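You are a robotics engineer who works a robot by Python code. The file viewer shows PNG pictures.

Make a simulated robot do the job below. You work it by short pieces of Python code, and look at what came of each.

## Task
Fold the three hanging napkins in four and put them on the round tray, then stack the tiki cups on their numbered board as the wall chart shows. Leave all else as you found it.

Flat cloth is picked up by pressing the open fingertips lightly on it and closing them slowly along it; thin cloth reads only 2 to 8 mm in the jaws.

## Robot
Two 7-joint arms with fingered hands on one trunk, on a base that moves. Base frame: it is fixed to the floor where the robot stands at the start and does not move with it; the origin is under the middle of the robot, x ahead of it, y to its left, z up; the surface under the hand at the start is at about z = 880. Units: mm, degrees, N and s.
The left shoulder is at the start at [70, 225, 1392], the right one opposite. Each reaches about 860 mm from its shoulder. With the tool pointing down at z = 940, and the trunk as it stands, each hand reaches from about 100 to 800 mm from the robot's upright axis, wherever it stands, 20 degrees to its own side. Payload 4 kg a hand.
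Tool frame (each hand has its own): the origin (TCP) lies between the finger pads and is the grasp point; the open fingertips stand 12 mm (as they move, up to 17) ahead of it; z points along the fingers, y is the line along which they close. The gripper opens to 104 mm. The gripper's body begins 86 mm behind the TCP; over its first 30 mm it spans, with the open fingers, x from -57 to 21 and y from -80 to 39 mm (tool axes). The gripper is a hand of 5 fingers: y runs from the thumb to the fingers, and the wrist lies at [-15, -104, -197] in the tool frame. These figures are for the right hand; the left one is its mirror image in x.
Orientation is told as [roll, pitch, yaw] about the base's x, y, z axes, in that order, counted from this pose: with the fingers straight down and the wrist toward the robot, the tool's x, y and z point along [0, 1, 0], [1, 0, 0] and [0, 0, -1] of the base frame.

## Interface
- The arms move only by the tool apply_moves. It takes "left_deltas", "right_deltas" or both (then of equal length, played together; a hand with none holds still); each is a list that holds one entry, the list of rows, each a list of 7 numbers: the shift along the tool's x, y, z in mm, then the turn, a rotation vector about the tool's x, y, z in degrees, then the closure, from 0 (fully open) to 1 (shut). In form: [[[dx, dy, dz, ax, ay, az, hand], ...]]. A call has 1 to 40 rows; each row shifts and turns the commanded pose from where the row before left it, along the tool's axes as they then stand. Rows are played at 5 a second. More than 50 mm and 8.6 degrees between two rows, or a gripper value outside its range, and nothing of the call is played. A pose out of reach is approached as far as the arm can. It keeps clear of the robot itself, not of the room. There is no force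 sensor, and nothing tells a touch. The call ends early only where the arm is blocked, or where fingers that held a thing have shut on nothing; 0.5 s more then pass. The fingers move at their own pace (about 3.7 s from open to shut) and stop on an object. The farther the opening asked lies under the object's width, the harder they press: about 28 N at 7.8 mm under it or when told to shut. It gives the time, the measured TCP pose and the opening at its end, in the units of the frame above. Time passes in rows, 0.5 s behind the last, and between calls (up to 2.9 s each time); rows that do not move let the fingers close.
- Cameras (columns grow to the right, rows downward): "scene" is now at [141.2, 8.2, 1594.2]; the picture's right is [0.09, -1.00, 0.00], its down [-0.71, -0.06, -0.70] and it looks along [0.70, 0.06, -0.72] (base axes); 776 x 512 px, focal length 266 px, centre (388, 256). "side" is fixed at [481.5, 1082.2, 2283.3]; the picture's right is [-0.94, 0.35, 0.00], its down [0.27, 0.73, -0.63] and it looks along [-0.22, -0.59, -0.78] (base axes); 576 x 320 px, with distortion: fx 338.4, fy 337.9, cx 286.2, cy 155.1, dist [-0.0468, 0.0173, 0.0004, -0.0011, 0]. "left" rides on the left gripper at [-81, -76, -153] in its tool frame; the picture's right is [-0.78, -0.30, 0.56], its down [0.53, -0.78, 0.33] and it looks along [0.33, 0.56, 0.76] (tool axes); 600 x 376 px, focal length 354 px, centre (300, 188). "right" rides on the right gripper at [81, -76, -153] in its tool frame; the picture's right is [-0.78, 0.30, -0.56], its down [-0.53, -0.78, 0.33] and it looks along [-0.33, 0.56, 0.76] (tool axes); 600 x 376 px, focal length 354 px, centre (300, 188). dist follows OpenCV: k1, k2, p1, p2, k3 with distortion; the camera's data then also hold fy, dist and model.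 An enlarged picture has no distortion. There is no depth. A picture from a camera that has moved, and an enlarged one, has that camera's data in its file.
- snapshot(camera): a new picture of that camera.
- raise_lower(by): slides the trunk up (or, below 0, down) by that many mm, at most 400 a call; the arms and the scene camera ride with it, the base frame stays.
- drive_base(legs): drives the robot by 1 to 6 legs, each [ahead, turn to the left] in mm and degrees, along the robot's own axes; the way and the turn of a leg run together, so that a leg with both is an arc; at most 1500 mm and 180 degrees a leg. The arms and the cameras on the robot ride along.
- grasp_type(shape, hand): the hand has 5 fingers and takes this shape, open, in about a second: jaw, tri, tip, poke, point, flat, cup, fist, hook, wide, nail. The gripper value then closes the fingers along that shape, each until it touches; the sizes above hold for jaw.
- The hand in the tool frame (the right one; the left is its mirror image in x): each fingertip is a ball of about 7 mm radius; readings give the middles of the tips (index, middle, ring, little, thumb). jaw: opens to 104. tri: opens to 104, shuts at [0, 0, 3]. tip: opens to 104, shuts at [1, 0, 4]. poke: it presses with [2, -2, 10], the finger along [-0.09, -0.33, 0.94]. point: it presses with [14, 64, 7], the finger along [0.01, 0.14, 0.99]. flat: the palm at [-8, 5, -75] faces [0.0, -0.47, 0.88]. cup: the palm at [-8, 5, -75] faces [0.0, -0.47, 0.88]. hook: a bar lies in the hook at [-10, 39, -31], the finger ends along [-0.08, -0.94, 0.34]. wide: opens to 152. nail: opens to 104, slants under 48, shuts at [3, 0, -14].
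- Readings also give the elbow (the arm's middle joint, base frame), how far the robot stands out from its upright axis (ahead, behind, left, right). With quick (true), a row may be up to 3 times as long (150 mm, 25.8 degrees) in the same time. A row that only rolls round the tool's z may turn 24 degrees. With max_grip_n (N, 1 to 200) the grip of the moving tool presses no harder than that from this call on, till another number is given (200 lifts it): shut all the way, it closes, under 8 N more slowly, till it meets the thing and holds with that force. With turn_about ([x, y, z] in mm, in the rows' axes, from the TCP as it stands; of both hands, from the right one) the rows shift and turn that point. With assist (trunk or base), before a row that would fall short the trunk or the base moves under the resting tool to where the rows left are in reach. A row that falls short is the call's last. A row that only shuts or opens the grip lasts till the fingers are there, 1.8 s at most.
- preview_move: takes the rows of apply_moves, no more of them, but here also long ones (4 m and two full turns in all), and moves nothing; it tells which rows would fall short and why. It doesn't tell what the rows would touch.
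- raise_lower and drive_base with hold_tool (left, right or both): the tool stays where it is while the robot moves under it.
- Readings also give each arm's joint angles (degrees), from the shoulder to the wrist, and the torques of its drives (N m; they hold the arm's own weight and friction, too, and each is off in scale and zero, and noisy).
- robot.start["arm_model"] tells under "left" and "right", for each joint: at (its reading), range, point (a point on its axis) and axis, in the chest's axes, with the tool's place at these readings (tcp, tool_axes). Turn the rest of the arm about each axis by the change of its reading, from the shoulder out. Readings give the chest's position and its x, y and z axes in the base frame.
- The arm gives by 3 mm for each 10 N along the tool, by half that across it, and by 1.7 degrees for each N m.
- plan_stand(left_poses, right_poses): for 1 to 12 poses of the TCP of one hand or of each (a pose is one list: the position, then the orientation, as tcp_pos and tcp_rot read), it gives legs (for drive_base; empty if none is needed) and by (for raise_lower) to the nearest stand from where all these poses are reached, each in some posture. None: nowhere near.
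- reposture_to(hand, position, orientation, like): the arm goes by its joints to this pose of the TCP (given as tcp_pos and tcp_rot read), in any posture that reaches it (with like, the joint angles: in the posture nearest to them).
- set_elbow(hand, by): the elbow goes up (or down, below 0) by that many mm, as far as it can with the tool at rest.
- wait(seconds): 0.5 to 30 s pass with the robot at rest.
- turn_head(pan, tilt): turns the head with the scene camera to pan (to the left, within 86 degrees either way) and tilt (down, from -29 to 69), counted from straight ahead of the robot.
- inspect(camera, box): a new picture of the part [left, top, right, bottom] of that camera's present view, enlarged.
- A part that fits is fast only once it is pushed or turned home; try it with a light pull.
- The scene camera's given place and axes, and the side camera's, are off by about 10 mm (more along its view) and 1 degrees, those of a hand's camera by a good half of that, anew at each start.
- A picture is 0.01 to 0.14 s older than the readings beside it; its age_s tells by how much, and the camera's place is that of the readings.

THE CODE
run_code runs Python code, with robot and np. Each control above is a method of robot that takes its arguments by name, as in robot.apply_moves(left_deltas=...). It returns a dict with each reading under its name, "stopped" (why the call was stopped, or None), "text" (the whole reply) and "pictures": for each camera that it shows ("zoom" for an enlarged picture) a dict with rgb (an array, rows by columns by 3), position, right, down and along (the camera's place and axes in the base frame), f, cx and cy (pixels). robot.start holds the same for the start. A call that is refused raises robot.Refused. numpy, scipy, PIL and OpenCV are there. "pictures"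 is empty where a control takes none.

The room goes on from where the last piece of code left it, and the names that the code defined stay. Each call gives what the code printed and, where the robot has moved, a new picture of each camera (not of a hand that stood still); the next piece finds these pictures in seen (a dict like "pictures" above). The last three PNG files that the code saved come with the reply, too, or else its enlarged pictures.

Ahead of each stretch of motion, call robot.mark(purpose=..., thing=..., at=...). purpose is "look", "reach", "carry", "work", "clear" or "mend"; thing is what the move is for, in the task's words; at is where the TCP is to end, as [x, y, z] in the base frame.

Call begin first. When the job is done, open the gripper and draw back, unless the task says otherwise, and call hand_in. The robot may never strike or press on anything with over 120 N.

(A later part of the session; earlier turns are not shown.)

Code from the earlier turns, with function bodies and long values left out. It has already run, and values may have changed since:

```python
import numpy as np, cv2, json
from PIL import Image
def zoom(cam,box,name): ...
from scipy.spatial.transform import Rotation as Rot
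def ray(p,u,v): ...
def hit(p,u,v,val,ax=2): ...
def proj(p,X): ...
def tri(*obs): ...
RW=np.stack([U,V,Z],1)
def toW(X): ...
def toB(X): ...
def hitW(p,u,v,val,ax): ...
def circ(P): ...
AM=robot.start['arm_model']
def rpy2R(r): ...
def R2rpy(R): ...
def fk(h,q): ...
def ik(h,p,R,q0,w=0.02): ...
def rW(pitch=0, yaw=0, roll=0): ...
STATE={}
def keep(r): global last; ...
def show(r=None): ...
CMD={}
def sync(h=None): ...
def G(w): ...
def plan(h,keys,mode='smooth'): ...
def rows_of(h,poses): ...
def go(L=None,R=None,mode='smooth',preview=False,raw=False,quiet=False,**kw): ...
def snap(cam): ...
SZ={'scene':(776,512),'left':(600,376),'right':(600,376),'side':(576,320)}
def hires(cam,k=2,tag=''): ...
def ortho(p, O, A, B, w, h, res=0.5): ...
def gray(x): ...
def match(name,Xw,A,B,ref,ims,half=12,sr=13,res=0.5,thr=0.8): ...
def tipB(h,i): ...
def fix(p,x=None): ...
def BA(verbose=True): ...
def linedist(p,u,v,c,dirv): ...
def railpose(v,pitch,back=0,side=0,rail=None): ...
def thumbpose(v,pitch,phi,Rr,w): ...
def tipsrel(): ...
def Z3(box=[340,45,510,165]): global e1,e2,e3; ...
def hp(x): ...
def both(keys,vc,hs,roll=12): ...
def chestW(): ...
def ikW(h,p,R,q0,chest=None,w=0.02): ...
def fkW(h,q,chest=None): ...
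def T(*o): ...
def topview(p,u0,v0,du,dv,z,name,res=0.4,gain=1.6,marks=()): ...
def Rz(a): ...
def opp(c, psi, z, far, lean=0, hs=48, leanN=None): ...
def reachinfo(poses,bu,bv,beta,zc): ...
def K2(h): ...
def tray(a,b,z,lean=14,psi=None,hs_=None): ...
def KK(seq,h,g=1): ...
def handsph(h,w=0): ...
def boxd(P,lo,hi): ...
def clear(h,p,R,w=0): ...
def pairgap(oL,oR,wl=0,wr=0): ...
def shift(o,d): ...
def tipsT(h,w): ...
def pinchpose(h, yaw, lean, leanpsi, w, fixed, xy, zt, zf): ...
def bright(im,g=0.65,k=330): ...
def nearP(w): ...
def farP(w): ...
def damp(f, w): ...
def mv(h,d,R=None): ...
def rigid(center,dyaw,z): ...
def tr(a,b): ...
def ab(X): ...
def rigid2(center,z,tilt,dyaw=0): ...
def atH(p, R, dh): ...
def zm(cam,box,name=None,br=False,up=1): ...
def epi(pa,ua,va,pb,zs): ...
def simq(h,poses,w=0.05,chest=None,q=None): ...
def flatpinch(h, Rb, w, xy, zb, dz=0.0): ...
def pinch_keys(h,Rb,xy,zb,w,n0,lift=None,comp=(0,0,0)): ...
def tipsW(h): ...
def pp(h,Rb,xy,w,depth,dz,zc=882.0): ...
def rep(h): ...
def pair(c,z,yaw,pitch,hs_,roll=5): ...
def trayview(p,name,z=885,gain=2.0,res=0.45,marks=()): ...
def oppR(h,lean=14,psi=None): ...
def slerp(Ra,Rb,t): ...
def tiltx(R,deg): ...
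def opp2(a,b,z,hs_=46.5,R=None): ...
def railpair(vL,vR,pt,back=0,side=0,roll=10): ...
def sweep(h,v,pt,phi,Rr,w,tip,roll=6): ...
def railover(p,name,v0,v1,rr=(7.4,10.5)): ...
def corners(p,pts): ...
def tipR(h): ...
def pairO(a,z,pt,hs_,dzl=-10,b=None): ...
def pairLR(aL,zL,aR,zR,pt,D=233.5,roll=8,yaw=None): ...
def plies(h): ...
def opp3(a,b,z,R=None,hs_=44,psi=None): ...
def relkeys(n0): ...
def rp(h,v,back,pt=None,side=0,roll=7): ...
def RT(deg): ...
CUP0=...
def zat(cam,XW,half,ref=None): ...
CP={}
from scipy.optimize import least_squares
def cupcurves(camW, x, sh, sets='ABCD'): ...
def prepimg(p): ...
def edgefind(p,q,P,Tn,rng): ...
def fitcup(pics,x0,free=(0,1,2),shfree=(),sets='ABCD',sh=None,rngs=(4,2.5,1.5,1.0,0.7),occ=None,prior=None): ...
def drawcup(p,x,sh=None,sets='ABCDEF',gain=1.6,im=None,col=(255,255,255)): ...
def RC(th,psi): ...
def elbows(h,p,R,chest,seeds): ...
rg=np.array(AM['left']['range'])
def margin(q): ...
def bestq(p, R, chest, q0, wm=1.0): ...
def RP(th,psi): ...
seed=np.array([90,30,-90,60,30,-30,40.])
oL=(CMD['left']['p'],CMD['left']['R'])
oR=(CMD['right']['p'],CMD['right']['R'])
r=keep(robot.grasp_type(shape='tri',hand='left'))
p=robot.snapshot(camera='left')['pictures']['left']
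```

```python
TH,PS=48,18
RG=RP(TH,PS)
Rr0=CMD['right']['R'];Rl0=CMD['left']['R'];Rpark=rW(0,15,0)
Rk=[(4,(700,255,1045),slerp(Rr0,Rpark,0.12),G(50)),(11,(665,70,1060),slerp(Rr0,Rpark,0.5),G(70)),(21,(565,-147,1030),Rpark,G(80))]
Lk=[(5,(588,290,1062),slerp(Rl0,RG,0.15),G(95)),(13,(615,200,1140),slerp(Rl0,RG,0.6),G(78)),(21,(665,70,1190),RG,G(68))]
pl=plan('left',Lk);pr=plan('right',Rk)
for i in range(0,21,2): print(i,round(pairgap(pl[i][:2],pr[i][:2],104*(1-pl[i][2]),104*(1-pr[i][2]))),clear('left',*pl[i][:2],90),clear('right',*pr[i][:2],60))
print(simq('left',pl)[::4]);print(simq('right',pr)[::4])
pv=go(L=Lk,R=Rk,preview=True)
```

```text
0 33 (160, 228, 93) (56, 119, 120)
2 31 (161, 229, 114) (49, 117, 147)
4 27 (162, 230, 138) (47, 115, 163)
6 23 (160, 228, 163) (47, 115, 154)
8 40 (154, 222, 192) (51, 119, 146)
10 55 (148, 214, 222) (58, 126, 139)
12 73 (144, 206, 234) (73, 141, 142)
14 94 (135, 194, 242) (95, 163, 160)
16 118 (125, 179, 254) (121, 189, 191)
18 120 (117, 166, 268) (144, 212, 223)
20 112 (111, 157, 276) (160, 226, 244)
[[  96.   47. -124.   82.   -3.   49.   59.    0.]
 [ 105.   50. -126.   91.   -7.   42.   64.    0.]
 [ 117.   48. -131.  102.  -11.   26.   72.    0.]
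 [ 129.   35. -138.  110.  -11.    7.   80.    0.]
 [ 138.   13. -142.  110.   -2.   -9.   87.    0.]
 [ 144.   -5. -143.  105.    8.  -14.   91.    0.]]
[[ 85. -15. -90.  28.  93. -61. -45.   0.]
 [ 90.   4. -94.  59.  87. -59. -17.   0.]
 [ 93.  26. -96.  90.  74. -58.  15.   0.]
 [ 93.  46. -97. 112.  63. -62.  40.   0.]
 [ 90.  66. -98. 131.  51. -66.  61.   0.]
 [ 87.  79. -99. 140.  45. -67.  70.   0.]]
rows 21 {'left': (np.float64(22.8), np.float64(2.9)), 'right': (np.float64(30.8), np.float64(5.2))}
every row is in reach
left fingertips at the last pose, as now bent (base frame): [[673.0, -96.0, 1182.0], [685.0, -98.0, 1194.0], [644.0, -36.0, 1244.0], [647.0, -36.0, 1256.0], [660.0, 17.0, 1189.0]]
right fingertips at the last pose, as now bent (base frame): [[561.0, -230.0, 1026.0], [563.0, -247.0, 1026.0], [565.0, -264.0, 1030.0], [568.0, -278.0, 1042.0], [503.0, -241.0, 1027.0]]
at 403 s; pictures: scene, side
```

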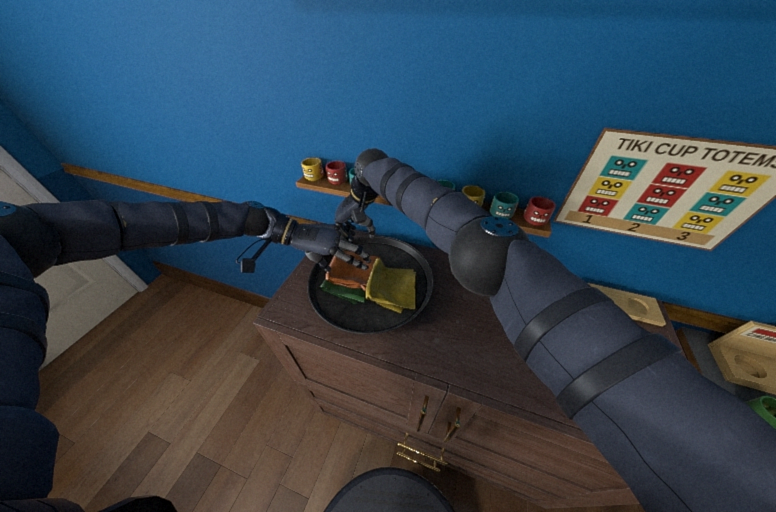

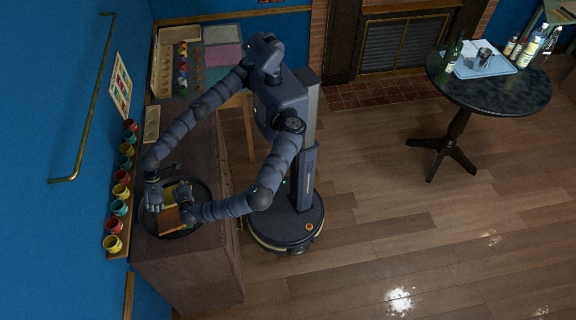

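```python
chn=chestW();PST=np.array([675,40,1185.])
qt,e=bestq(PST,RG,chn,np.array([75,10,-70,100,30,-70,10.]));print(qt.round(0),e)
q0=STATE['left']['q']
for t in np.linspace(0,1,9):
    P,Rr,pts=fk('left',q0+(qt-q0)*t);Pw=chn[0]+chn[1]@P;Rw_=chn[1]@Rr
    S=handsph('left',104);low=((Pw+S[:,:3]@Rw_.T)[:,2]-S[:,3]).min()
    print(round(t,2),Pw.round(0),clear('left',Pw,Rw_,104),round(low),'elbow',(chn[0]+chn[1]@pts[3]).round(0),round(pairgap((Pw,Rw_),(np.array([565,-147,1030.]),Rpark),104,80)))
q=qt
for hd in np.linspace(14.7,-50,7):
    ch=(np.array([90.7,7.8,1277]),Rz(hd));q,e=ikW('left',PST,RG,q,ch,0.05);print(round(hd),q.round(0),round(e,1),(ch[0]+ch[1]@fk('left',q)[2][3]).round(0))
for nm,p in [('c8',(834,-111,1104)),('1a',(804,-234,921)),('c7',(834,-26,1104)),('2a',(804,-330,921)),('c6',(835,48,1104)),('3a',(804,-425,921)),('c4',(835,203,1104)),('1c',(804,-234,1010)),('c2',(838,352,1104)),('3c',(804,-425,1010)),('c0',(838,511,1104))]:
    p0=ch[0]+ch[1]@fk('left',q)[0]
    for t in np.linspace(0,1,12)[1:]: q,e=ikW('left',p0+(np.array(p)-p0)*t,RG,q,ch,0.05)
    print(nm,q.round(0),round(e,1),round(margin(q)),(ch[0]+ch[1]@fk('left',q)[2][3]).round(0))
```

```text
[ 87.  13. -78. 101.  46. -61. -10.] 0.00019352269866337613
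0.0 [ 588.  292. 1010.] (160, 228, 81) 973 elbow [ 274.  525. 1287.] 321
0.12 [ 649.  243. 1045.] (106, 174, 149) 1007 elbow [ 295.  511. 1286.] 285
0.25 [ 696.  199. 1082.] (66, 134, 169) 1044 elbow [ 315.  496. 1284.] 252
0.38 [ 727.  163. 1116.] (42, 106, 188) 1078 elbow [ 333.  479. 1282.] 236
0.5 [ 743.  131. 1143.] (40, 88, 204) 1106 elbow [ 350.  461. 1279.] 221
0.62 [ 746.  104. 1162.] (45, 83, 221) 1127 elbow [ 365.  442. 1276.] 176
0.75 [ 734.   79. 1174.] (55, 91, 243) 1147 elbow [ 379.  422. 1273.] 135
0.88 [ 710.   58. 1181.] (72, 112, 257) 1161 elbow [ 391.  402. 1269.] 102
1.0 [ 675.   40. 1185.] (98, 145, 270) 1170 elbow [ 402.  380. 1266.] 83
15 [ 87.  13. -78. 101.  47. -62. -10.] 0.0 [ 402.  380. 1265.]
4 [ 86.  27. -76. 111.  45. -67.  -5.] 0.0 [ 437.  391. 1262.]
-7 [ 85.  42. -75. 120.  44. -71.  -1.] 0.0 [ 467.  397. 1261.]
-18 [ 84.  58. -73. 129.  45. -74.   3.] 0.0 [ 489.  400. 1264.]
-28 [ 84.  76. -71. 138.  47. -73.   5.] 0.0 [ 497.  402. 1273.]
-39 [ 85.  95. -70. 141.  54. -70.   2.] 12.4 [ 490.  399. 1285.]
-50 [ 89. 116. -71. 141.  65. -65.  -7.] 29.1 [ 462.  391. 1285.]
c8 [ 81.  80. -85. 111.  34. -58.  10.] 0.0 33 [ 603.  248. 1267.]
1a [ 64.  52. -91.  90.   9. -56.  34.] 0.0 54 [ 624.  110. 1182.]
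c7 [ 77.  95. -83. 116.  36. -49.   6.] 0.0 28 [ 556.  317. 1281.]
2a [ 66.  36. -89.  71.  13. -55.  29.] 0.0 58 [ 609.   19. 1165.]
c6 [ 71. 107. -81. 118.  41. -38.   1.] 0.0 26 [ 507.  361. 1305.]
3a [ 68.  16. -86.  42.  16. -47.  22.] 0.0 39 [ 556.  -85. 1159.]
c4 [ 48. 127. -80. 110.  37.  -2.  10.] 0.0 20 [ 432.  378. 1404.]
1c [ 63.  56. -76.  98.  17. -64.  19.] 0.0 46 [ 626.  131. 1192.]
c2 [ 51. 131. -94.  90.  22.  24.  21.] 0.0 16 [ 408.  387. 1404.]
3c [ 70.  21. -73.  55.  16. -58.  10.] 0.0 44 [ 577.  -65. 1177.]
c0 [  61.  122. -110.   50.   18.   55.   24.] 0.1 25 [ 438.  394. 1347.]
at 403 s; pictures: none, as the robot has not moved
```

```python
Rk=[(4,(702,255,1040),slerp(Rr0,Rpark,0.08),G(46)),(11,(668,70,1050),slerp(Rr0,Rpark,0.42),G(66)),(21,(575,-140,1020),Rpark,G(90))]
pr=plan('right',Rk);oL=(CMD['left']['p'],CMD['left']['R'])
print([(round(pairgap(oL,pr[i][:2],104,104*(1-pr[i][2]))),clear('right',*pr[i][:2],60)[0]) for i in range(0,21,2)])
pv=go(R=Rk,preview=True)
if 'every row' in pv['text']:
    robot.mark(purpose='clear',thing='napkins on the tray',at=toB(np.array(Rk[-1][1],float)).tolist())
    r=go(R=Rk)
    print([l for l in r['text'].split('\n') if 'stands' in l or 'elbow' in l])
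```

```text
[(32, 56), (37, 50), (40, 48), (40, 49), (62, 53), (107, 59), (153, 71), (205, 90), (258, 113), (293, 135), (307, 150)]
rows 21 {'right': (np.float64(30.8), np.float64(6.1))}
every row is in reach
right fingertips at the last pose, as now bent (base frame): [[572.0, -225.0, 1016.0], [574.0, -242.0, 1016.0], [577.0, -259.0, 1020.0], [579.0, -273.0, 1032.0], [514.0, -236.0, 1017.0]]
right err [-0.3  0.5 -0.5] [ 0.  -0.1  0.1]
t 408.0 stopped None
left W [ 588.6  291.6 1009.9] rpyW [ 14.7 -25.6 -86.5] w 103.0 q [  95.   47. -123.   81.   -2.   50.   58.] tips [[-8.2, 55.9, 3.8], [9.0, 59.3, 4.5], [-0.1, -59.0, 2.8]]
right W [ 574.7 -139.5 1019.5] rpyW [ 0.  -0.1 15.1] w 89.2 q [  88.   77. -102.  138.   44.  -66.   72.] tips [[5.9, 52.5, 3.4], [-11.0, 52.7, 3.6], [0.2, -52.7, 3.4]]
chest W [  90.9    7.9 1276.6] hdg 14.739999999999998
['left_elbow: [357.0, 472.0, 1286.0]', 'right_elbow: [303.0, -532.0, 1269.0]', 'stands out: [600.0, 270.0, 530.0, 610.0]']
at 408 s; pictures: scene, right, side
```

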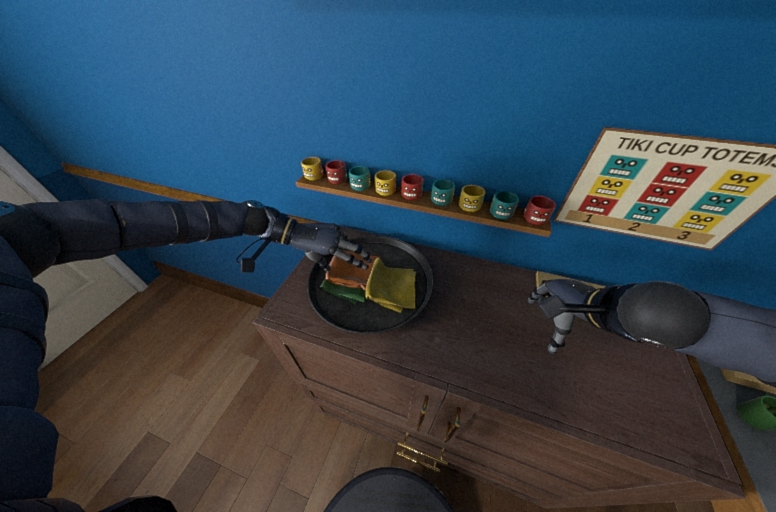

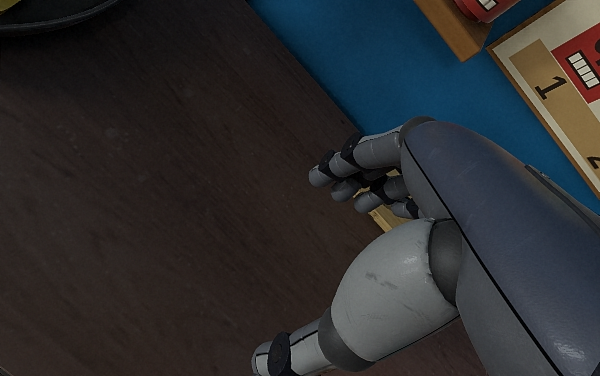

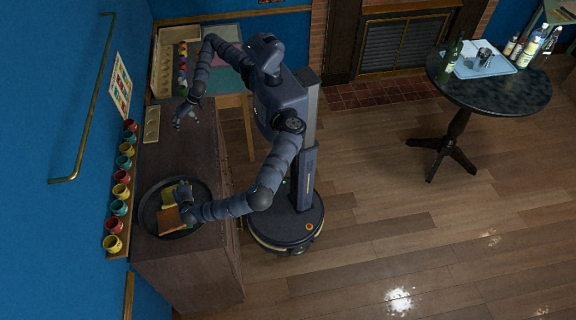

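```python
refS=robot.snapshot(camera='scene')['pictures']['scene']
CUPX={};tiles=[]
for i,(c,v) in enumerate(CUP0):
    p=zat('scene',[836,v,1100],22,refS);CP[i][0]=p
    best=None
    for du in (-5,0,5):
        for dv in (-4,0,4):
            x,sh,q=fitcup([p],[836+du,v+dv,1120.3],free=(0,1),rngs=(4,2,1))
            if best is None or q[1]>best[2][1]: best=(x,sh,q)
    x3,_,q3=fitcup([p],best[0],free=(0,1,2),rngs=(1,0.7));CUPX[i]=best[0][:3]
    print(i,c,best[0][:3],best[2],'free z',x3[:3],q3)
    tiles.append(cv2.resize(drawcup(p,best[0])[:,132:644],(340,340),interpolation=cv2.INTER_AREA))
Image.fromarray(np.vstack([np.hstack(tiles[3*j:3*j+3]) for j in range(3)])).save('a.png')
pe1=zat('scene',[836,-140,1075],22,refS);Image.fromarray(bright(pe1['rgb'])).save('b.png')
pe2=zat('scene',[836,530,1075],22,refS);Image.fromarray(bright(pe2['rgb'])).save('c.png')
```

```text
0 yellow [ 837.1  510.2 1120.3] (0.06, 0.94, 128) free z [ 838.5  511.2 1119.5] (0.05, 0.97, 128)
1 red [ 841.4  432.3 1120.3] (0.07, 0.95, 127) free z [ 842.3  432.9 1119.8] (0.06, 0.97, 128)
2 teal [ 830.8  354.6 1120.3] (0.08, 0.94, 124) free z [ 831.4  354.9 1119.9] (0.06, 0.97, 128)
3 yellow [ 831.4  277.8 1120.3] (0.06, 0.99, 127) free z [ 831.6  277.8 1120.2] (0.06, 0.99, 128)
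4 red [ 834.6  203.5 1120.3] (0.06, 0.97, 127) free z [ 834.6  203.5 1120.3] (0.05, 0.98, 128)
5 teal [ 836.2  121.3 1120.3] (0.09, 0.96, 126) free z [ 836.7  121.3 1120. ] (0.06, 0.99, 128)
6 yellow [ 832.9   47.  1120.3] (0.07, 0.98, 128) free z [ 832.6   47.  1120.5] (0.06, 1.0, 128)
7 teal [ 829.5  -31.4 1120.3] (0.07, 0.94, 128) free z [ 829.2  -31.4 1120.5] (0.06, 0.99, 128)
8 red [ 834.4 -111.3 1120.3] (0.07, 0.95, 128) free z [ 834.  -111.2 1120.5] (0.06, 0.98, 128)
at 408 s; pictures: a.png, b.png, c.png
```

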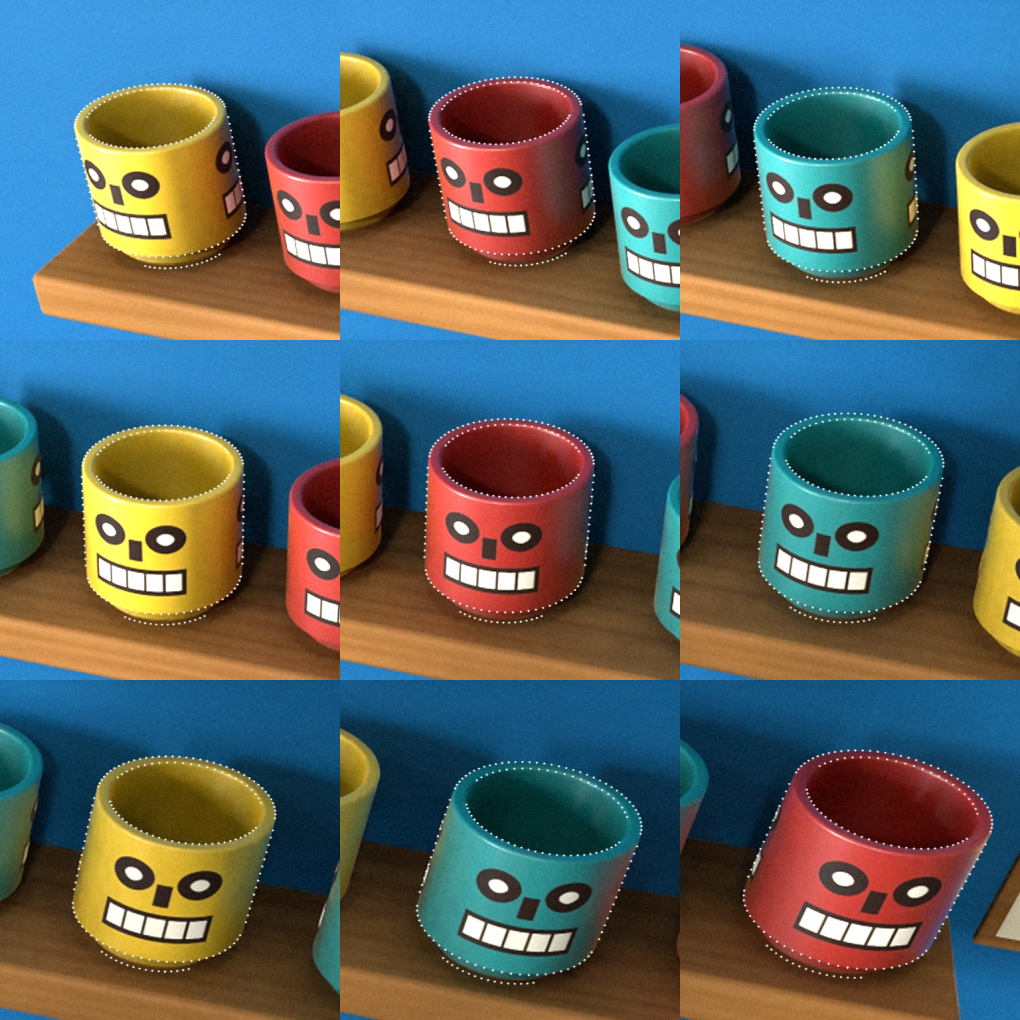

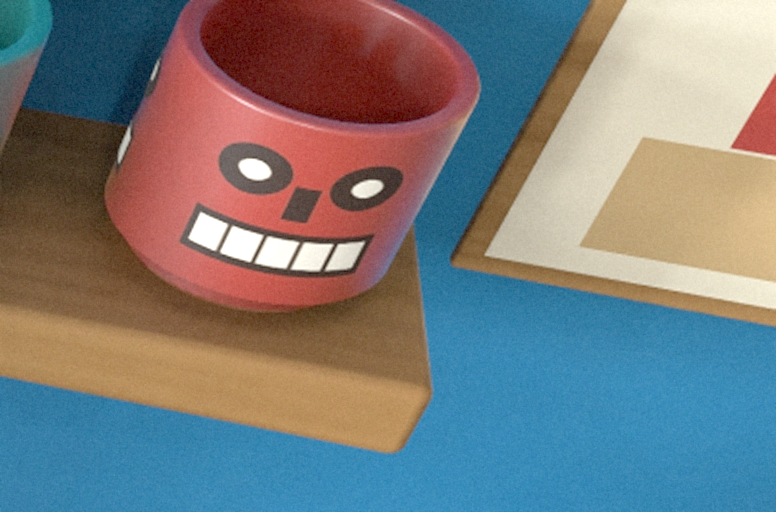

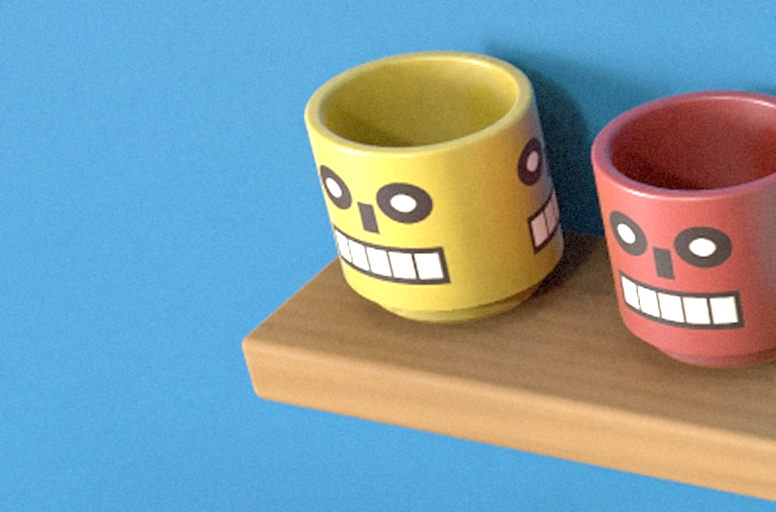

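```python
for p_,pts in [(pe1,[(30,110),(120,124),(430,388),(5,305)]),(pe2,[(585,234),(243,342),(770,432)])]:
    for u_,v_ in pts: print(hitW(fix(p_),u_,v_,1070.5,2))
def hitcyl(p,px,py,c,R=28.2):
    o,d=ray(p if p.get('fixed') else fix(p),px,py);o=toW(o);d=toW(d);e=o[:2]-np.array(c[:2]);a=d[:2]@d[:2];b=e@d[:2];t=(-b-np.sqrt(b*b-a*(e@e-R*R)))/a;X=o+t*d
    return np.degrees(np.arctan2(-(X[1]-c[1]),-(X[0]-c[0]))),X[2]
noses=[(114,192),(476,193),(805,207),(136,550),(489,548),(822,544),(163,896),(520,911),(863,902)]
FY={}
for i,(x_,y_) in enumerate(noses):
    FY[i],z_=hitcyl(CP[i][0],132+(x_-340*(i%3))*512/340,(y_-340*(i//3))*512/340,CUPX[i]);print(i,round(FY[i],1),round(z_,1))
robot.mark(purpose='reach',thing='red tiki cup',at=toB(np.array([834,-111,1104.])).tolist())
r=keep(robot.drive_base(legs=[[0,-65]]));print(r['stopped'])
r=keep(robot.turn_head(pan=42,tilt=42));sync();show()
print([l for l in r['text'].split('\n') if 'stands' in l or 'elbow' in l or 'heading' in l])
```

```text
[ 873.   -70.1 1070.5]
[ 874.   -88.9 1070.5]
[ 799.3 -147.7 1070.5]
[ 798.9  -66.5 1070.5]
[ 870.1  491.7 1070.5]
[ 792.8  546.9 1070.5]
[ 798.9  401.1 1070.5]
0 -5.5 1103.4
1 -0.6 1102.2
2 0.7 1103.1
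3 0.5 1102.7
4 2.7 1102.7
5 -7.6 1102.8
6 0.5 1102.6
7 -2.1 1101.2
8 -4.6 1101.9
None
t 412.8 stopped None
left W [ 564.8 -313.4 1009.7] rpyW [  14.6  -25.6 -150.3] w 103.0 q [  95.   47. -123.   81.   -2.   50.   58.] tips [[-8.2, 55.9, 3.8], [9.0, 59.3, 4.5], [-0.1, -59.0, 2.8]]
right W [ 172.4 -492.2 1019.1] rpyW [  0.   -0.1 -48.7] w 89.2 q [  88.   77. -102.  138.   44.  -66.   72.] tips [[5.9, 52.5, 3.4], [-11.0, 52.7, 3.6], [0.2, -52.7, 3.4]]
chest W [  90.7    7.6 1276.6] hdg -49.11
['left_elbow: [639.0, -35.0, 1286.0]', 'right_elbow: [-286.0, -430.0, 1269.0]', 'robot x, y, heading: [88.7, -7.7, -58.8]', 'stands out: [600.0, 270.0, 530.0, 610.0]']
at 413 s; pictures: scene, right, left, side
```

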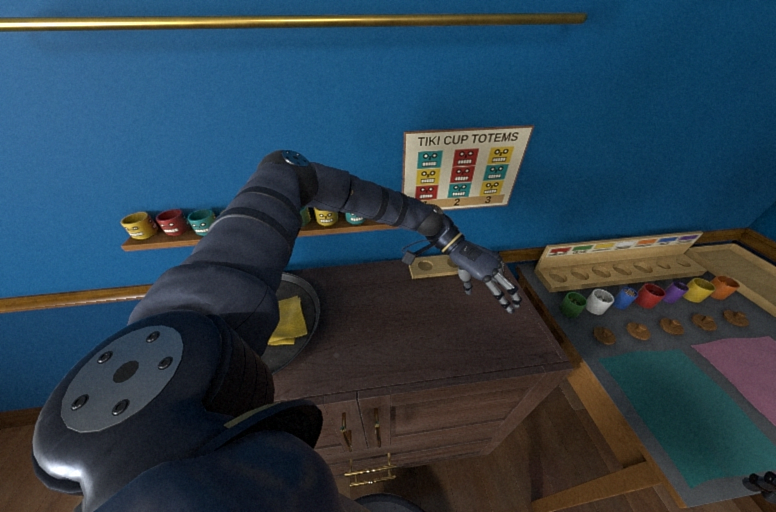

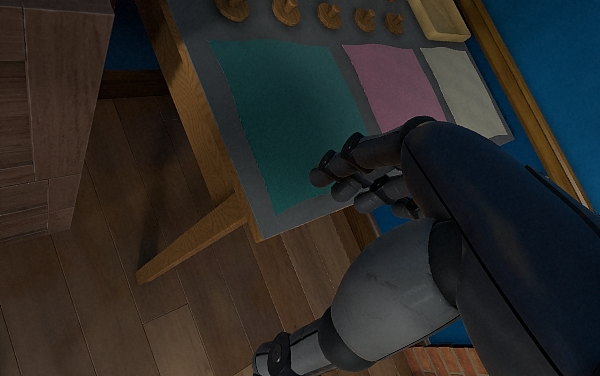

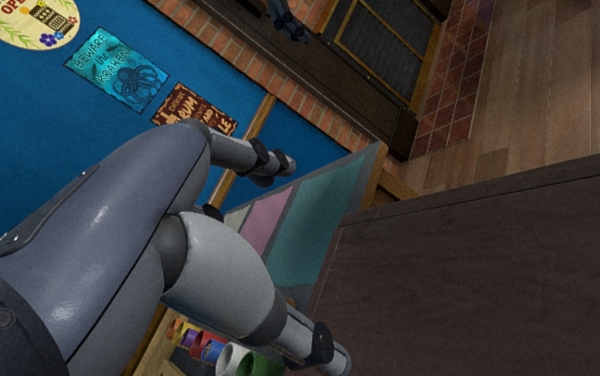

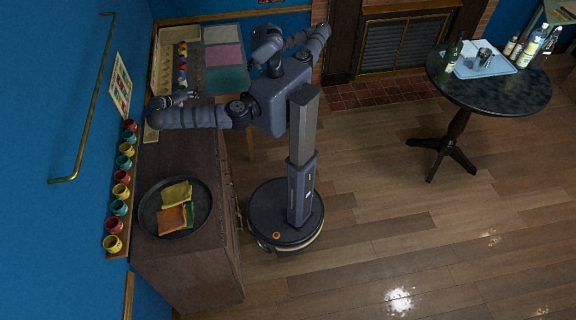

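```python
chn=chestW();q0=STATE['left']['q']
for PST in [np.array([775,-122,1160.])]:
    qt,e=bestq(PST,RG,chn,np.array([65,80,-60,110,40,-65,0.]));print(qt.round(0),e)
    for t in np.linspace(0,1,11):
        P,Rr,pts=fk('left',q0+(qt-q0)*t);Pw=chn[0]+chn[1]@P;Rw_=chn[1]@Rr
        S=handsph('left',104);low=((Pw+S[:,:3]@Rw_.T)[:,2]-S[:,3]).min()
        print(round(t,2),Pw.round(0),clear('left',Pw,Rw_,104),round(low),'elbow',(chn[0]+chn[1]@pts[3]).round(0))
Lk=[(8,(640,-260,1080),slerp(CMD['left']['R'],RG,0.45),G(85)),(18,PST,RG,G(68))]
pl=plan('left',Lk);print(simq('left',pl)[::2])
ph=zat('scene',[565,-300,1050],45);Image.fromarray(bright(ph['rgb'])).save('a.png')
ph2=zat('side',[565,-300,1050],25);Image.fromarray(bright(ph2['rgb'])).save('b.png')
```

```text
[ 71.  77. -63. 121.  38. -74.   7.] 0.0005358473591966025
0.0 [ 564. -313. 1010.] (53, 112, 258) 973 elbow [ 635.   71. 1287.]
0.1 [ 582. -347. 1032.] (62, 123, 270) 993 elbow [ 637.   88. 1278.]
0.2 [ 609. -368. 1057.] (70, 133, 286) 1017 elbow [ 637.  104. 1270.]
0.3 [ 642. -376. 1081.] (79, 141, 302) 1039 elbow [ 636.  121. 1263.]
0.4 [ 677. -369. 1102.] (89, 148, 315) 1060 elbow [ 634.  139. 1258.]
0.5 [ 711. -349. 1118.] (102, 126, 324) 1078 elbow [ 632.  156. 1254.]
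0.6 [ 740. -318. 1130.] (94, 102, 329) 1094 elbow [ 628.  174. 1251.]
0.7 [ 762. -277. 1139.] (56, 75, 330) 1107 elbow [ 624.  191. 1250.]
0.8 [ 775. -230. 1146.] (26, 56, 327) 1120 elbow [ 618.  208. 1250.]
0.9 [ 779. -178. 1152.] (20, 46, 308) 1134 elbow [ 612.  225. 1252.]
1.0 [ 775. -122. 1160.] (24, 45, 292) 1145 elbow [ 605.  242. 1255.]
[[  97.   49. -125.   84.   -3.   47.   60.    0.]
 [ 105.   53. -130.   93.   -7.   35.   66.    0.]
 [ 117.   55. -140.  102.  -11.   22.   75.    0.]
 [ 126.   58. -144.  109.  -49.   13.  116.    0.]
 [ 129.   62. -142.  114.  -99.   19.  167.    0.]
 [  67.   72.  -64.  118. -119.   52.  169.    1.]
 [  42.   66.  -30.  121. -132.   71.  169.    0.]
 [  36.   63.  -20.  122. -141.   80.  169.    0.]
 [  35.   61.  -17.  121. -148.   85.  169.    0.]]
at 413 s; pictures: a.png, b.png
```

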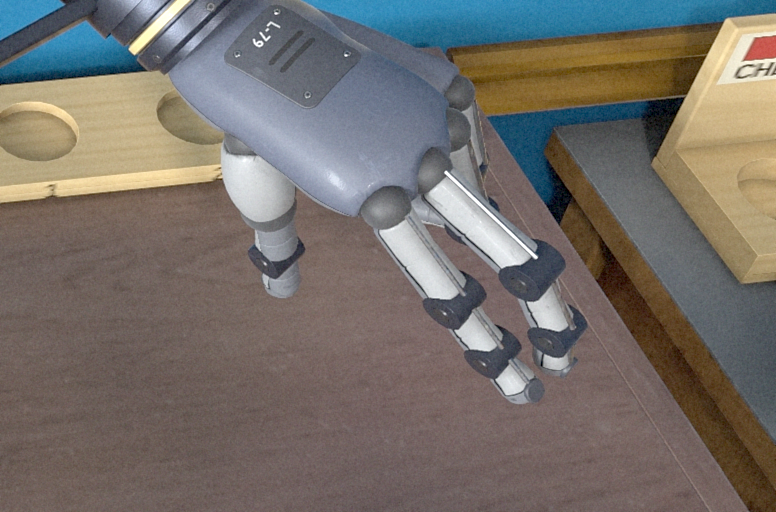

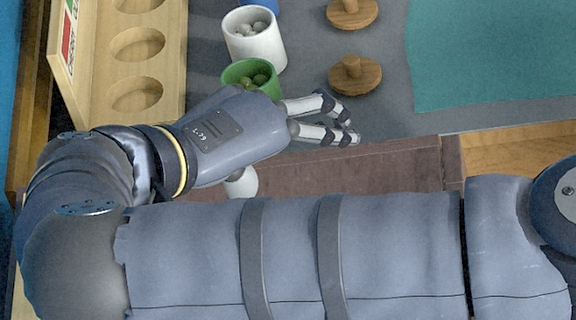

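```python
PST=np.array([768,-128,1165.])
qt,e=bestq(PST,RG,chn,np.array([65,80,-60,110,40,-65,0.]))
rot=R2rpy(RW@RG);print(rot,np.abs(rpy2R(rot)-RW@RG).max())
robot.mark(purpose='reach',thing='red tiki cup',at=toB(np.array([834,-111,1104.])).tolist())
r=keep(robot.reposture_to(hand='left',position=toB(PST).tolist(),orientation=[float(a) for a in rot],like=qt.tolist()))
print(r['stopped']);sync('left');show()
```

```text
[ 48.    0.  -81.6] 3.3306690738754696e-16
None
t 416.7 stopped None
left W [ 768.1 -128.3 1165.3] rpyW [ 47.9  -0.2 -71.9] w 103.0 q [ 72.  76. -63. 122.  38. -76.   7.] tips [[-9.1, 56.8, 4.1], [9.0, 59.3, 4.5], [-0.1, -59.0, 2.8]]
right W [ 172.4 -492.1 1019.2] rpyW [  0.   -0.1 -48.7] w 89.2 q [  88.   77. -102.  138.   44.  -66.   72.] tips [[5.9, 52.5, 3.4], [-11.0, 52.7, 3.6], [0.2, -52.7, 3.4]]
chest W [  90.7    7.7 1275.7] hdg -49.11
at 417 s; pictures: scene, left, side
```

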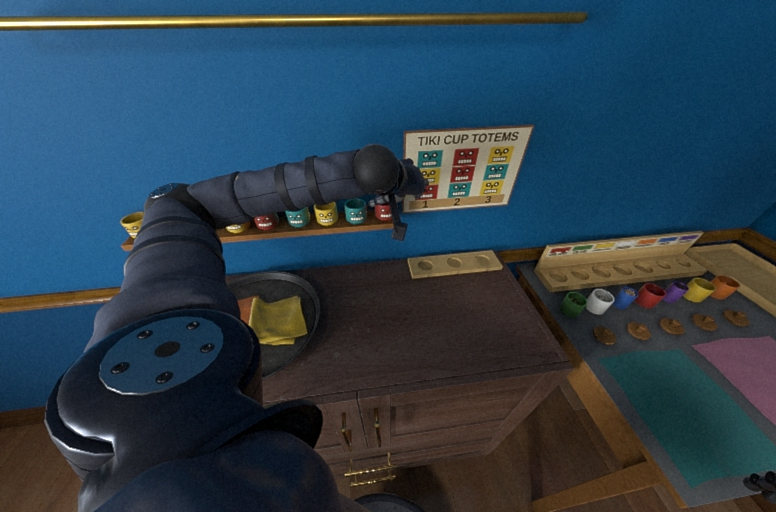

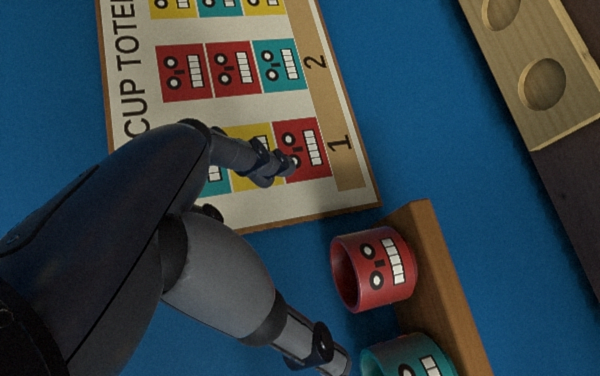

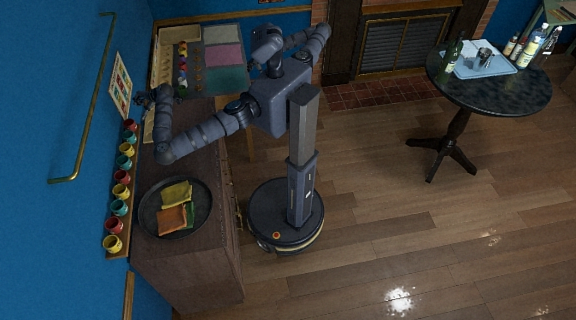

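```python
def zobj(cam,XW,size):
    # enlarged picture round a point, about 'size' mm high
    ref=robot.snapshot(camera=cam)['pictures'][cam];ref['cam']=cam;q=fix(ref)
    d=(toB(np.array(XW,float))-q['position'])@q['along'];half=max(size/2*ref['f']/d,SZ[cam][1]/14)
    return zat(cam,XW,half,ref)
pL=zobj('left',CUPX[8]-[0,0,25],85)
x,sh,q=fitcup([pL],CUPX[8],free=(0,1,2));print('left cam',x,q)
x2,sh2,q2=fitcup([pL],x,free=(0,1,2),shfree=('Ri','Hb'),rngs=(1,0.7));print(x2,sh2,q2)
x3,sh3,q3=fitcup([pL,CP[8][0]],x,free=(0,1,2),shfree=('Ro','Ri','Hb'),rngs=(2,1,0.7));print('both',x3,sh3,q3)
Image.fromarray(drawcup(pL,x2,sh2,gain=2.2)).resize((1200,752),Image.BICUBIC).save('a.png')
pB=zobj('scene',[804,-330,895],230);Image.fromarray(bright(pB['rgb'])).save('b.png')
pB1=zobj('left',[804,-234,895],90);Image.fromarray(bright(pB1['rgb'])).save('c.png')
```

```text
left cam [ 833.5 -110.8 1120.4    0.     0. ] (0.05, 1.0, 128)
[ 833.7 -110.8 1120.3    0.     0. ] {'Ro': 28.2, 'Ri': 23.676509314370428, 'Hb': 43.07263377176906, 'Rf': 22.5, 'H': 51.0} (0.03, 1.0, 128)
both [ 834.1 -111.1 1120.3    0.     0. ] {'Ro': 28.295389980629906, 'Ri': 23.476594332987872, 'Hb': 42.97030569446467, 'Rf': 22.5, 'H': 51.0} (0.13, 0.84, 256)
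at 417 s; pictures: a.png, b.png, c.png
```

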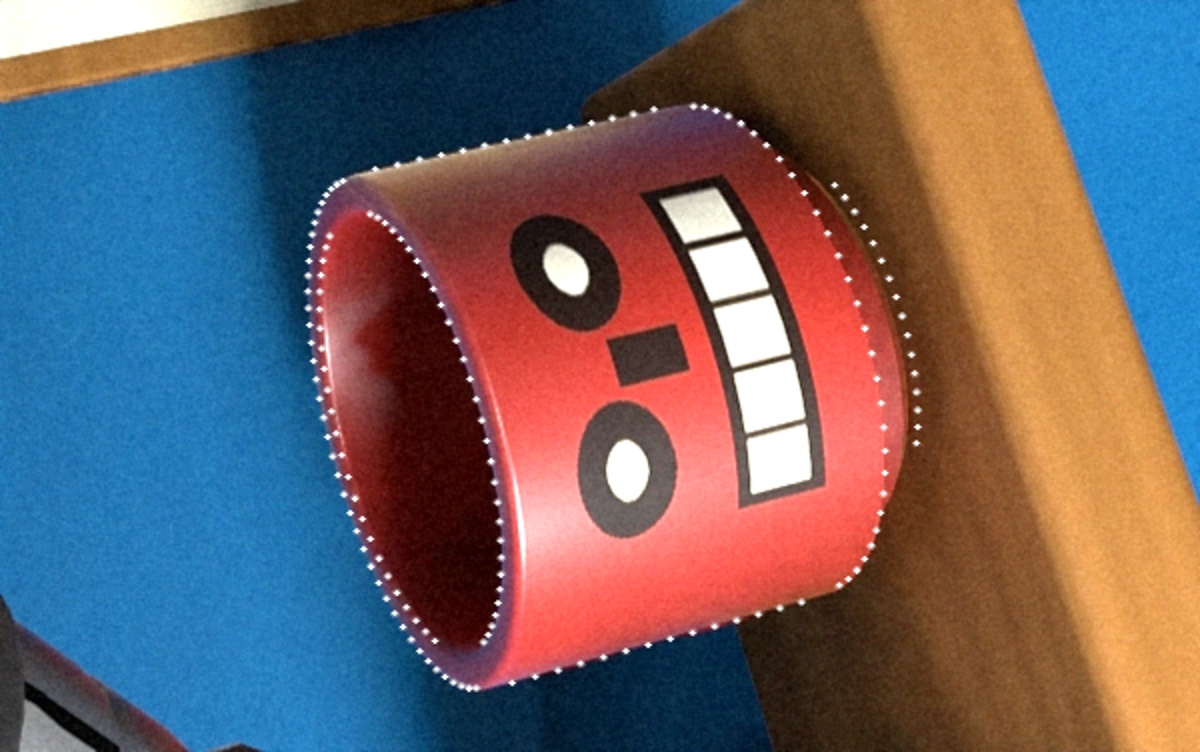

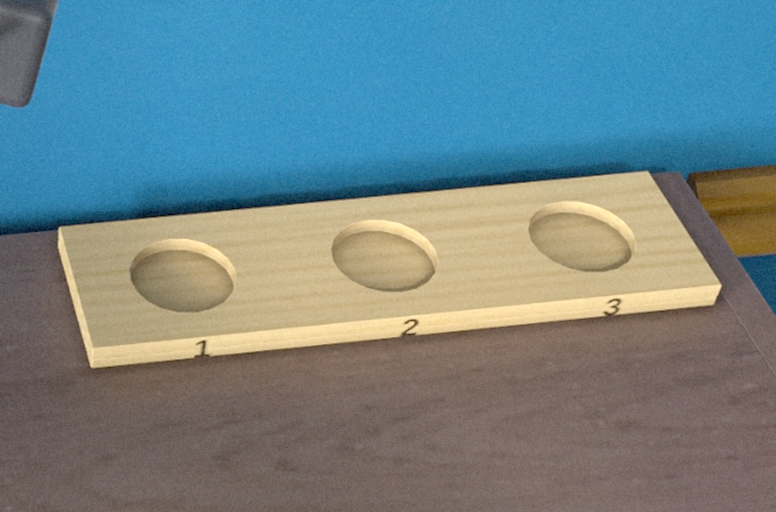

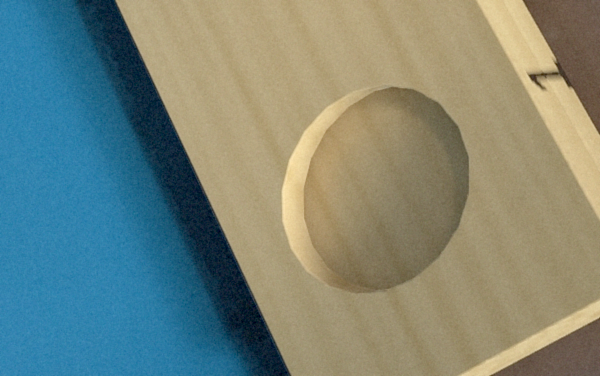

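```python
def reccurves(cw,y):
    c=np.array(y[:3]);az=np.arctan2(cw[1]-c[1],cw[0]-c[0]);out=[]
    for z,a0,a1,n in [(0,0,2*np.pi,72),(-y[4],2.1,2*np.pi-2.1,24)]:
        t=az+np.linspace(a0,a1,n,endpoint=False);out.append((c+np.c_[y[3]*np.cos(t),y[3]*np.sin(t),np.full(n,z)],np.c_[-np.sin(t),np.cos(t),np.zeros(n)]))
    return out
def fitrec(pics,y0,free=(0,1),rngs=(2.5,1.5,1,0.7)):
    y=np.array(y0,float);qs=[fix(p) for p in pics];free=list(free)
    for rg_ in rngs:
        obs=[]
        for p,q in zip(pics,qs):
            cw=toW(q['position']);mm=np.linalg.norm(cw-y[:3])/q['f'];o=[]
            for P,Tn in reccurves(cw,y):
                E,n,w=edgefind(p,q,P,Tn,max(3,rg_/mm));o.append((E,n,np.clip(w*2,0,1)))
            obs.append((q,cw,mm,o))
        def res(v):
            yy=y.copy();yy[free]=v
            return np.concatenate([((proj(q,toB(P))-E)*n).sum(1)*w*mm for q,cw,mm,o in obs for (P,Tn),(E,n,w) in zip(reccurves(cw,yy),o)])
        s=least_squares(res,y[free],loss='cauchy',f_scale=max(0.2,rg_*0.25));y[free]=s.x
    r=np.abs(res(s.x));r=r[r>0];return y,(round(float(np.median(r)),2),round(float((r<0.3).mean()),2),len(r))
def drawrec(p,y,gain=1.5,im=None):
    q=fix(p);im=np.clip(p['rgb'].astype(float)*gain,0,255).astype(np.uint8).copy() if im is None else im
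    for P,Tn in reccurves(toW(q['position']),y):
        for u_,v_ in proj(q,toB(P)): cv2.circle(im,(int(u_*8-4),int(v_*8-4)),7,(255,0,0),-1,cv2.LINE_AA,3)
    return im
RS=[zobj('scene',[804,v,895],110) for v in (-234.5,-329.5,-425)]
y,q=fitrec([RS[0],pB1],[804,-234.5,895,23.5,7],free=(0,1,2,3,4));print('both',y.round(2).tolist(),q)
REC=[]
for p_,v in zip(RS,(-234.5,-329.5,-425)):
    yy,q=fitrec([p_],[804,v,y[2],y[3],y[4]],free=(0,1,3,4));print('scene',yy.round(2).tolist(),q);REC.append(yy)
yl,q=fitrec([pB1],y,free=(0,1,3,4));print('left',yl.round(2).tolist(),q)
Image.fromarray(np.hstack([drawrec(p_,yy)[100:412,230:546] for p_,yy in zip(RS,REC)])).save('a.png')
Image.fromarray(drawrec(pB1,yl)).save('b.png')
x4,sh4,q4=fitcup([pL],x2,free=(0,),shfree=('H',),sets='ABCDE',sh=dict(sh2,H=50),rngs=(1,0.7));print(sh4)
```

```text
both [803.94, -233.1, 895.32, 23.96, 7.01] (0.18, 0.66, 191)
scene [804.05, -233.96, 895.32, 24.06, 7.07] (0.07, 0.93, 96)
scene [804.4, -328.44, 895.32, 24.06, 6.99] (0.09, 0.89, 96)
scene [805.05, -423.27, 895.32, 24.1, 7.03] (0.08, 0.9, 96)
left [803.94, -232.98, 895.32, 23.96, 7.06] (0.09, 0.92, 95)
{'Ro': 28.2, 'Ri': 23.676509314370428, 'Hb': 43.07263377176906, 'Rf': 22.5, 'H': 49.778025236566606}
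at 417 s; pictures: a.png, b.png
```

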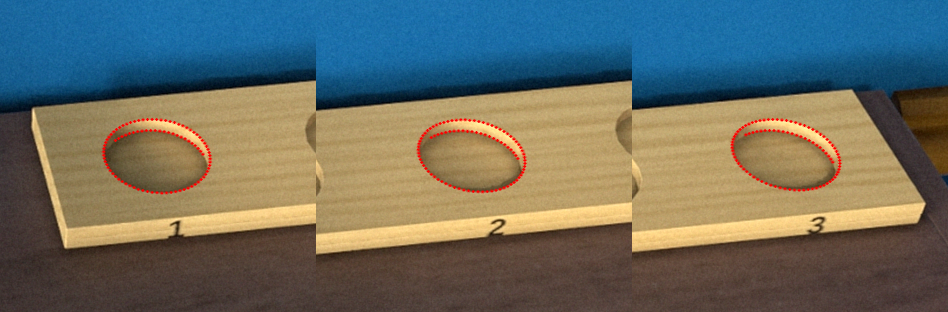

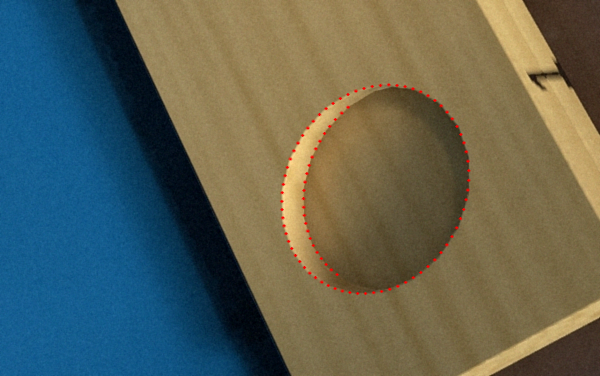

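```python
SH=dict(Ro=28.2,Ri=23.65,Hb=43.05,Rf=22.3,H=50.)
CMD['left']['g']=0.0
def fl(psi): a=np.radians(psi);return np.array([np.cos(a),np.sin(a),0]),np.array([-np.sin(a),np.cos(a),0])
def gpose(c,psi,bias=0.7):
    f,l=fl(psi);return np.array(c[:3],float)-3.0*f-bias*l+[0,0,-16],RP(TH,psi)
CUPX[8]=np.array([833.7,-110.8,1120.3])
psi=24;pg,Rg=gpose(CUPX[8],psi);f,l=fl(psi)
Lk=[(6,pg-28*f+[0,0,30],Rg,G(68)),(9,pg-9*f+[0,0,10],Rg,G(66)),(11,pg,Rg,G(66))]
pv=go(L=Lk,preview=True)
if 'every row' in pv['text']:
    robot.mark(purpose='reach',thing='red tiki cup',at=toB(pg).tolist())
    r=go(L=Lk);print(STATE['left']['tips'],tipsW('left'))
    pL=zobj('left',CUPX[8]-[0,-15,20],130);Image.fromarray(bright(pL['rgb'])).save('a.png')
    pS=zobj('scene',CUPX[8]-[0,0,0],200);Image.fromarray(bright(pS['rgb'])).save('b.png')
    pD=zobj('side',CUPX[8]-[0,0,0],220);Image.fromarray(bright(pD['rgb'])).save('c.png')
```

```text
rows 11 {'left': (np.float64(9.7), np.float64(1.4))}
every row is in reach
left fingertips at the last pose, as now bent (base frame): [[812.0, -305.0, 1095.0], [824.0, -304.0, 1108.0], [776.0, -249.0, 1159.0], [778.0, -247.0, 1172.0], [788.0, -192.0, 1103.0]]
left err [ 0.4  0.2 -0.1] [ 0.2 -0.  -0. ]
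t 419.2 stopped None
left W [ 831.6 -112.5 1104.2] rpyW [ 48.1   0.2 -66. ] w 67.6 q [ 65.  75. -66. 110.  30. -68.  11.] tips [[-8.3, 40.4, 4.4], [9.0, 40.3, 3.9], [0.4, -40.5, 2.7]]
right W [ 172.5 -492.  1019.2] rpyW [  0.   -0.1 -48.7] w 89.2 q [  88.   77. -102.  138.   44.  -66.   72.] tips [[5.9, 52.5, 3.4], [-11.0, 52.7, 3.6], [0.2, -52.7, 3.4]]
chest W [  90.8    7.8 1275.7] hdg -49.12
[[ -8.3  40.4   4.4]
 [  9.   40.3   3.9]
 [ 25.   -7.3 -55.2]
 [ 36.3  -7.6 -60.7]
 [  0.4 -40.5   2.7]] [[ 846.  -150.3 1094.9]
 [ 856.1 -145.7 1108.2]
 [ 806.4 -115.9 1159.7]
 [ 809.5 -114.3 1171.8]
 [ 817.2  -74.6 1102.8]]
at 419 s; pictures: scene, left, side, a.png, b.png, c.png
```

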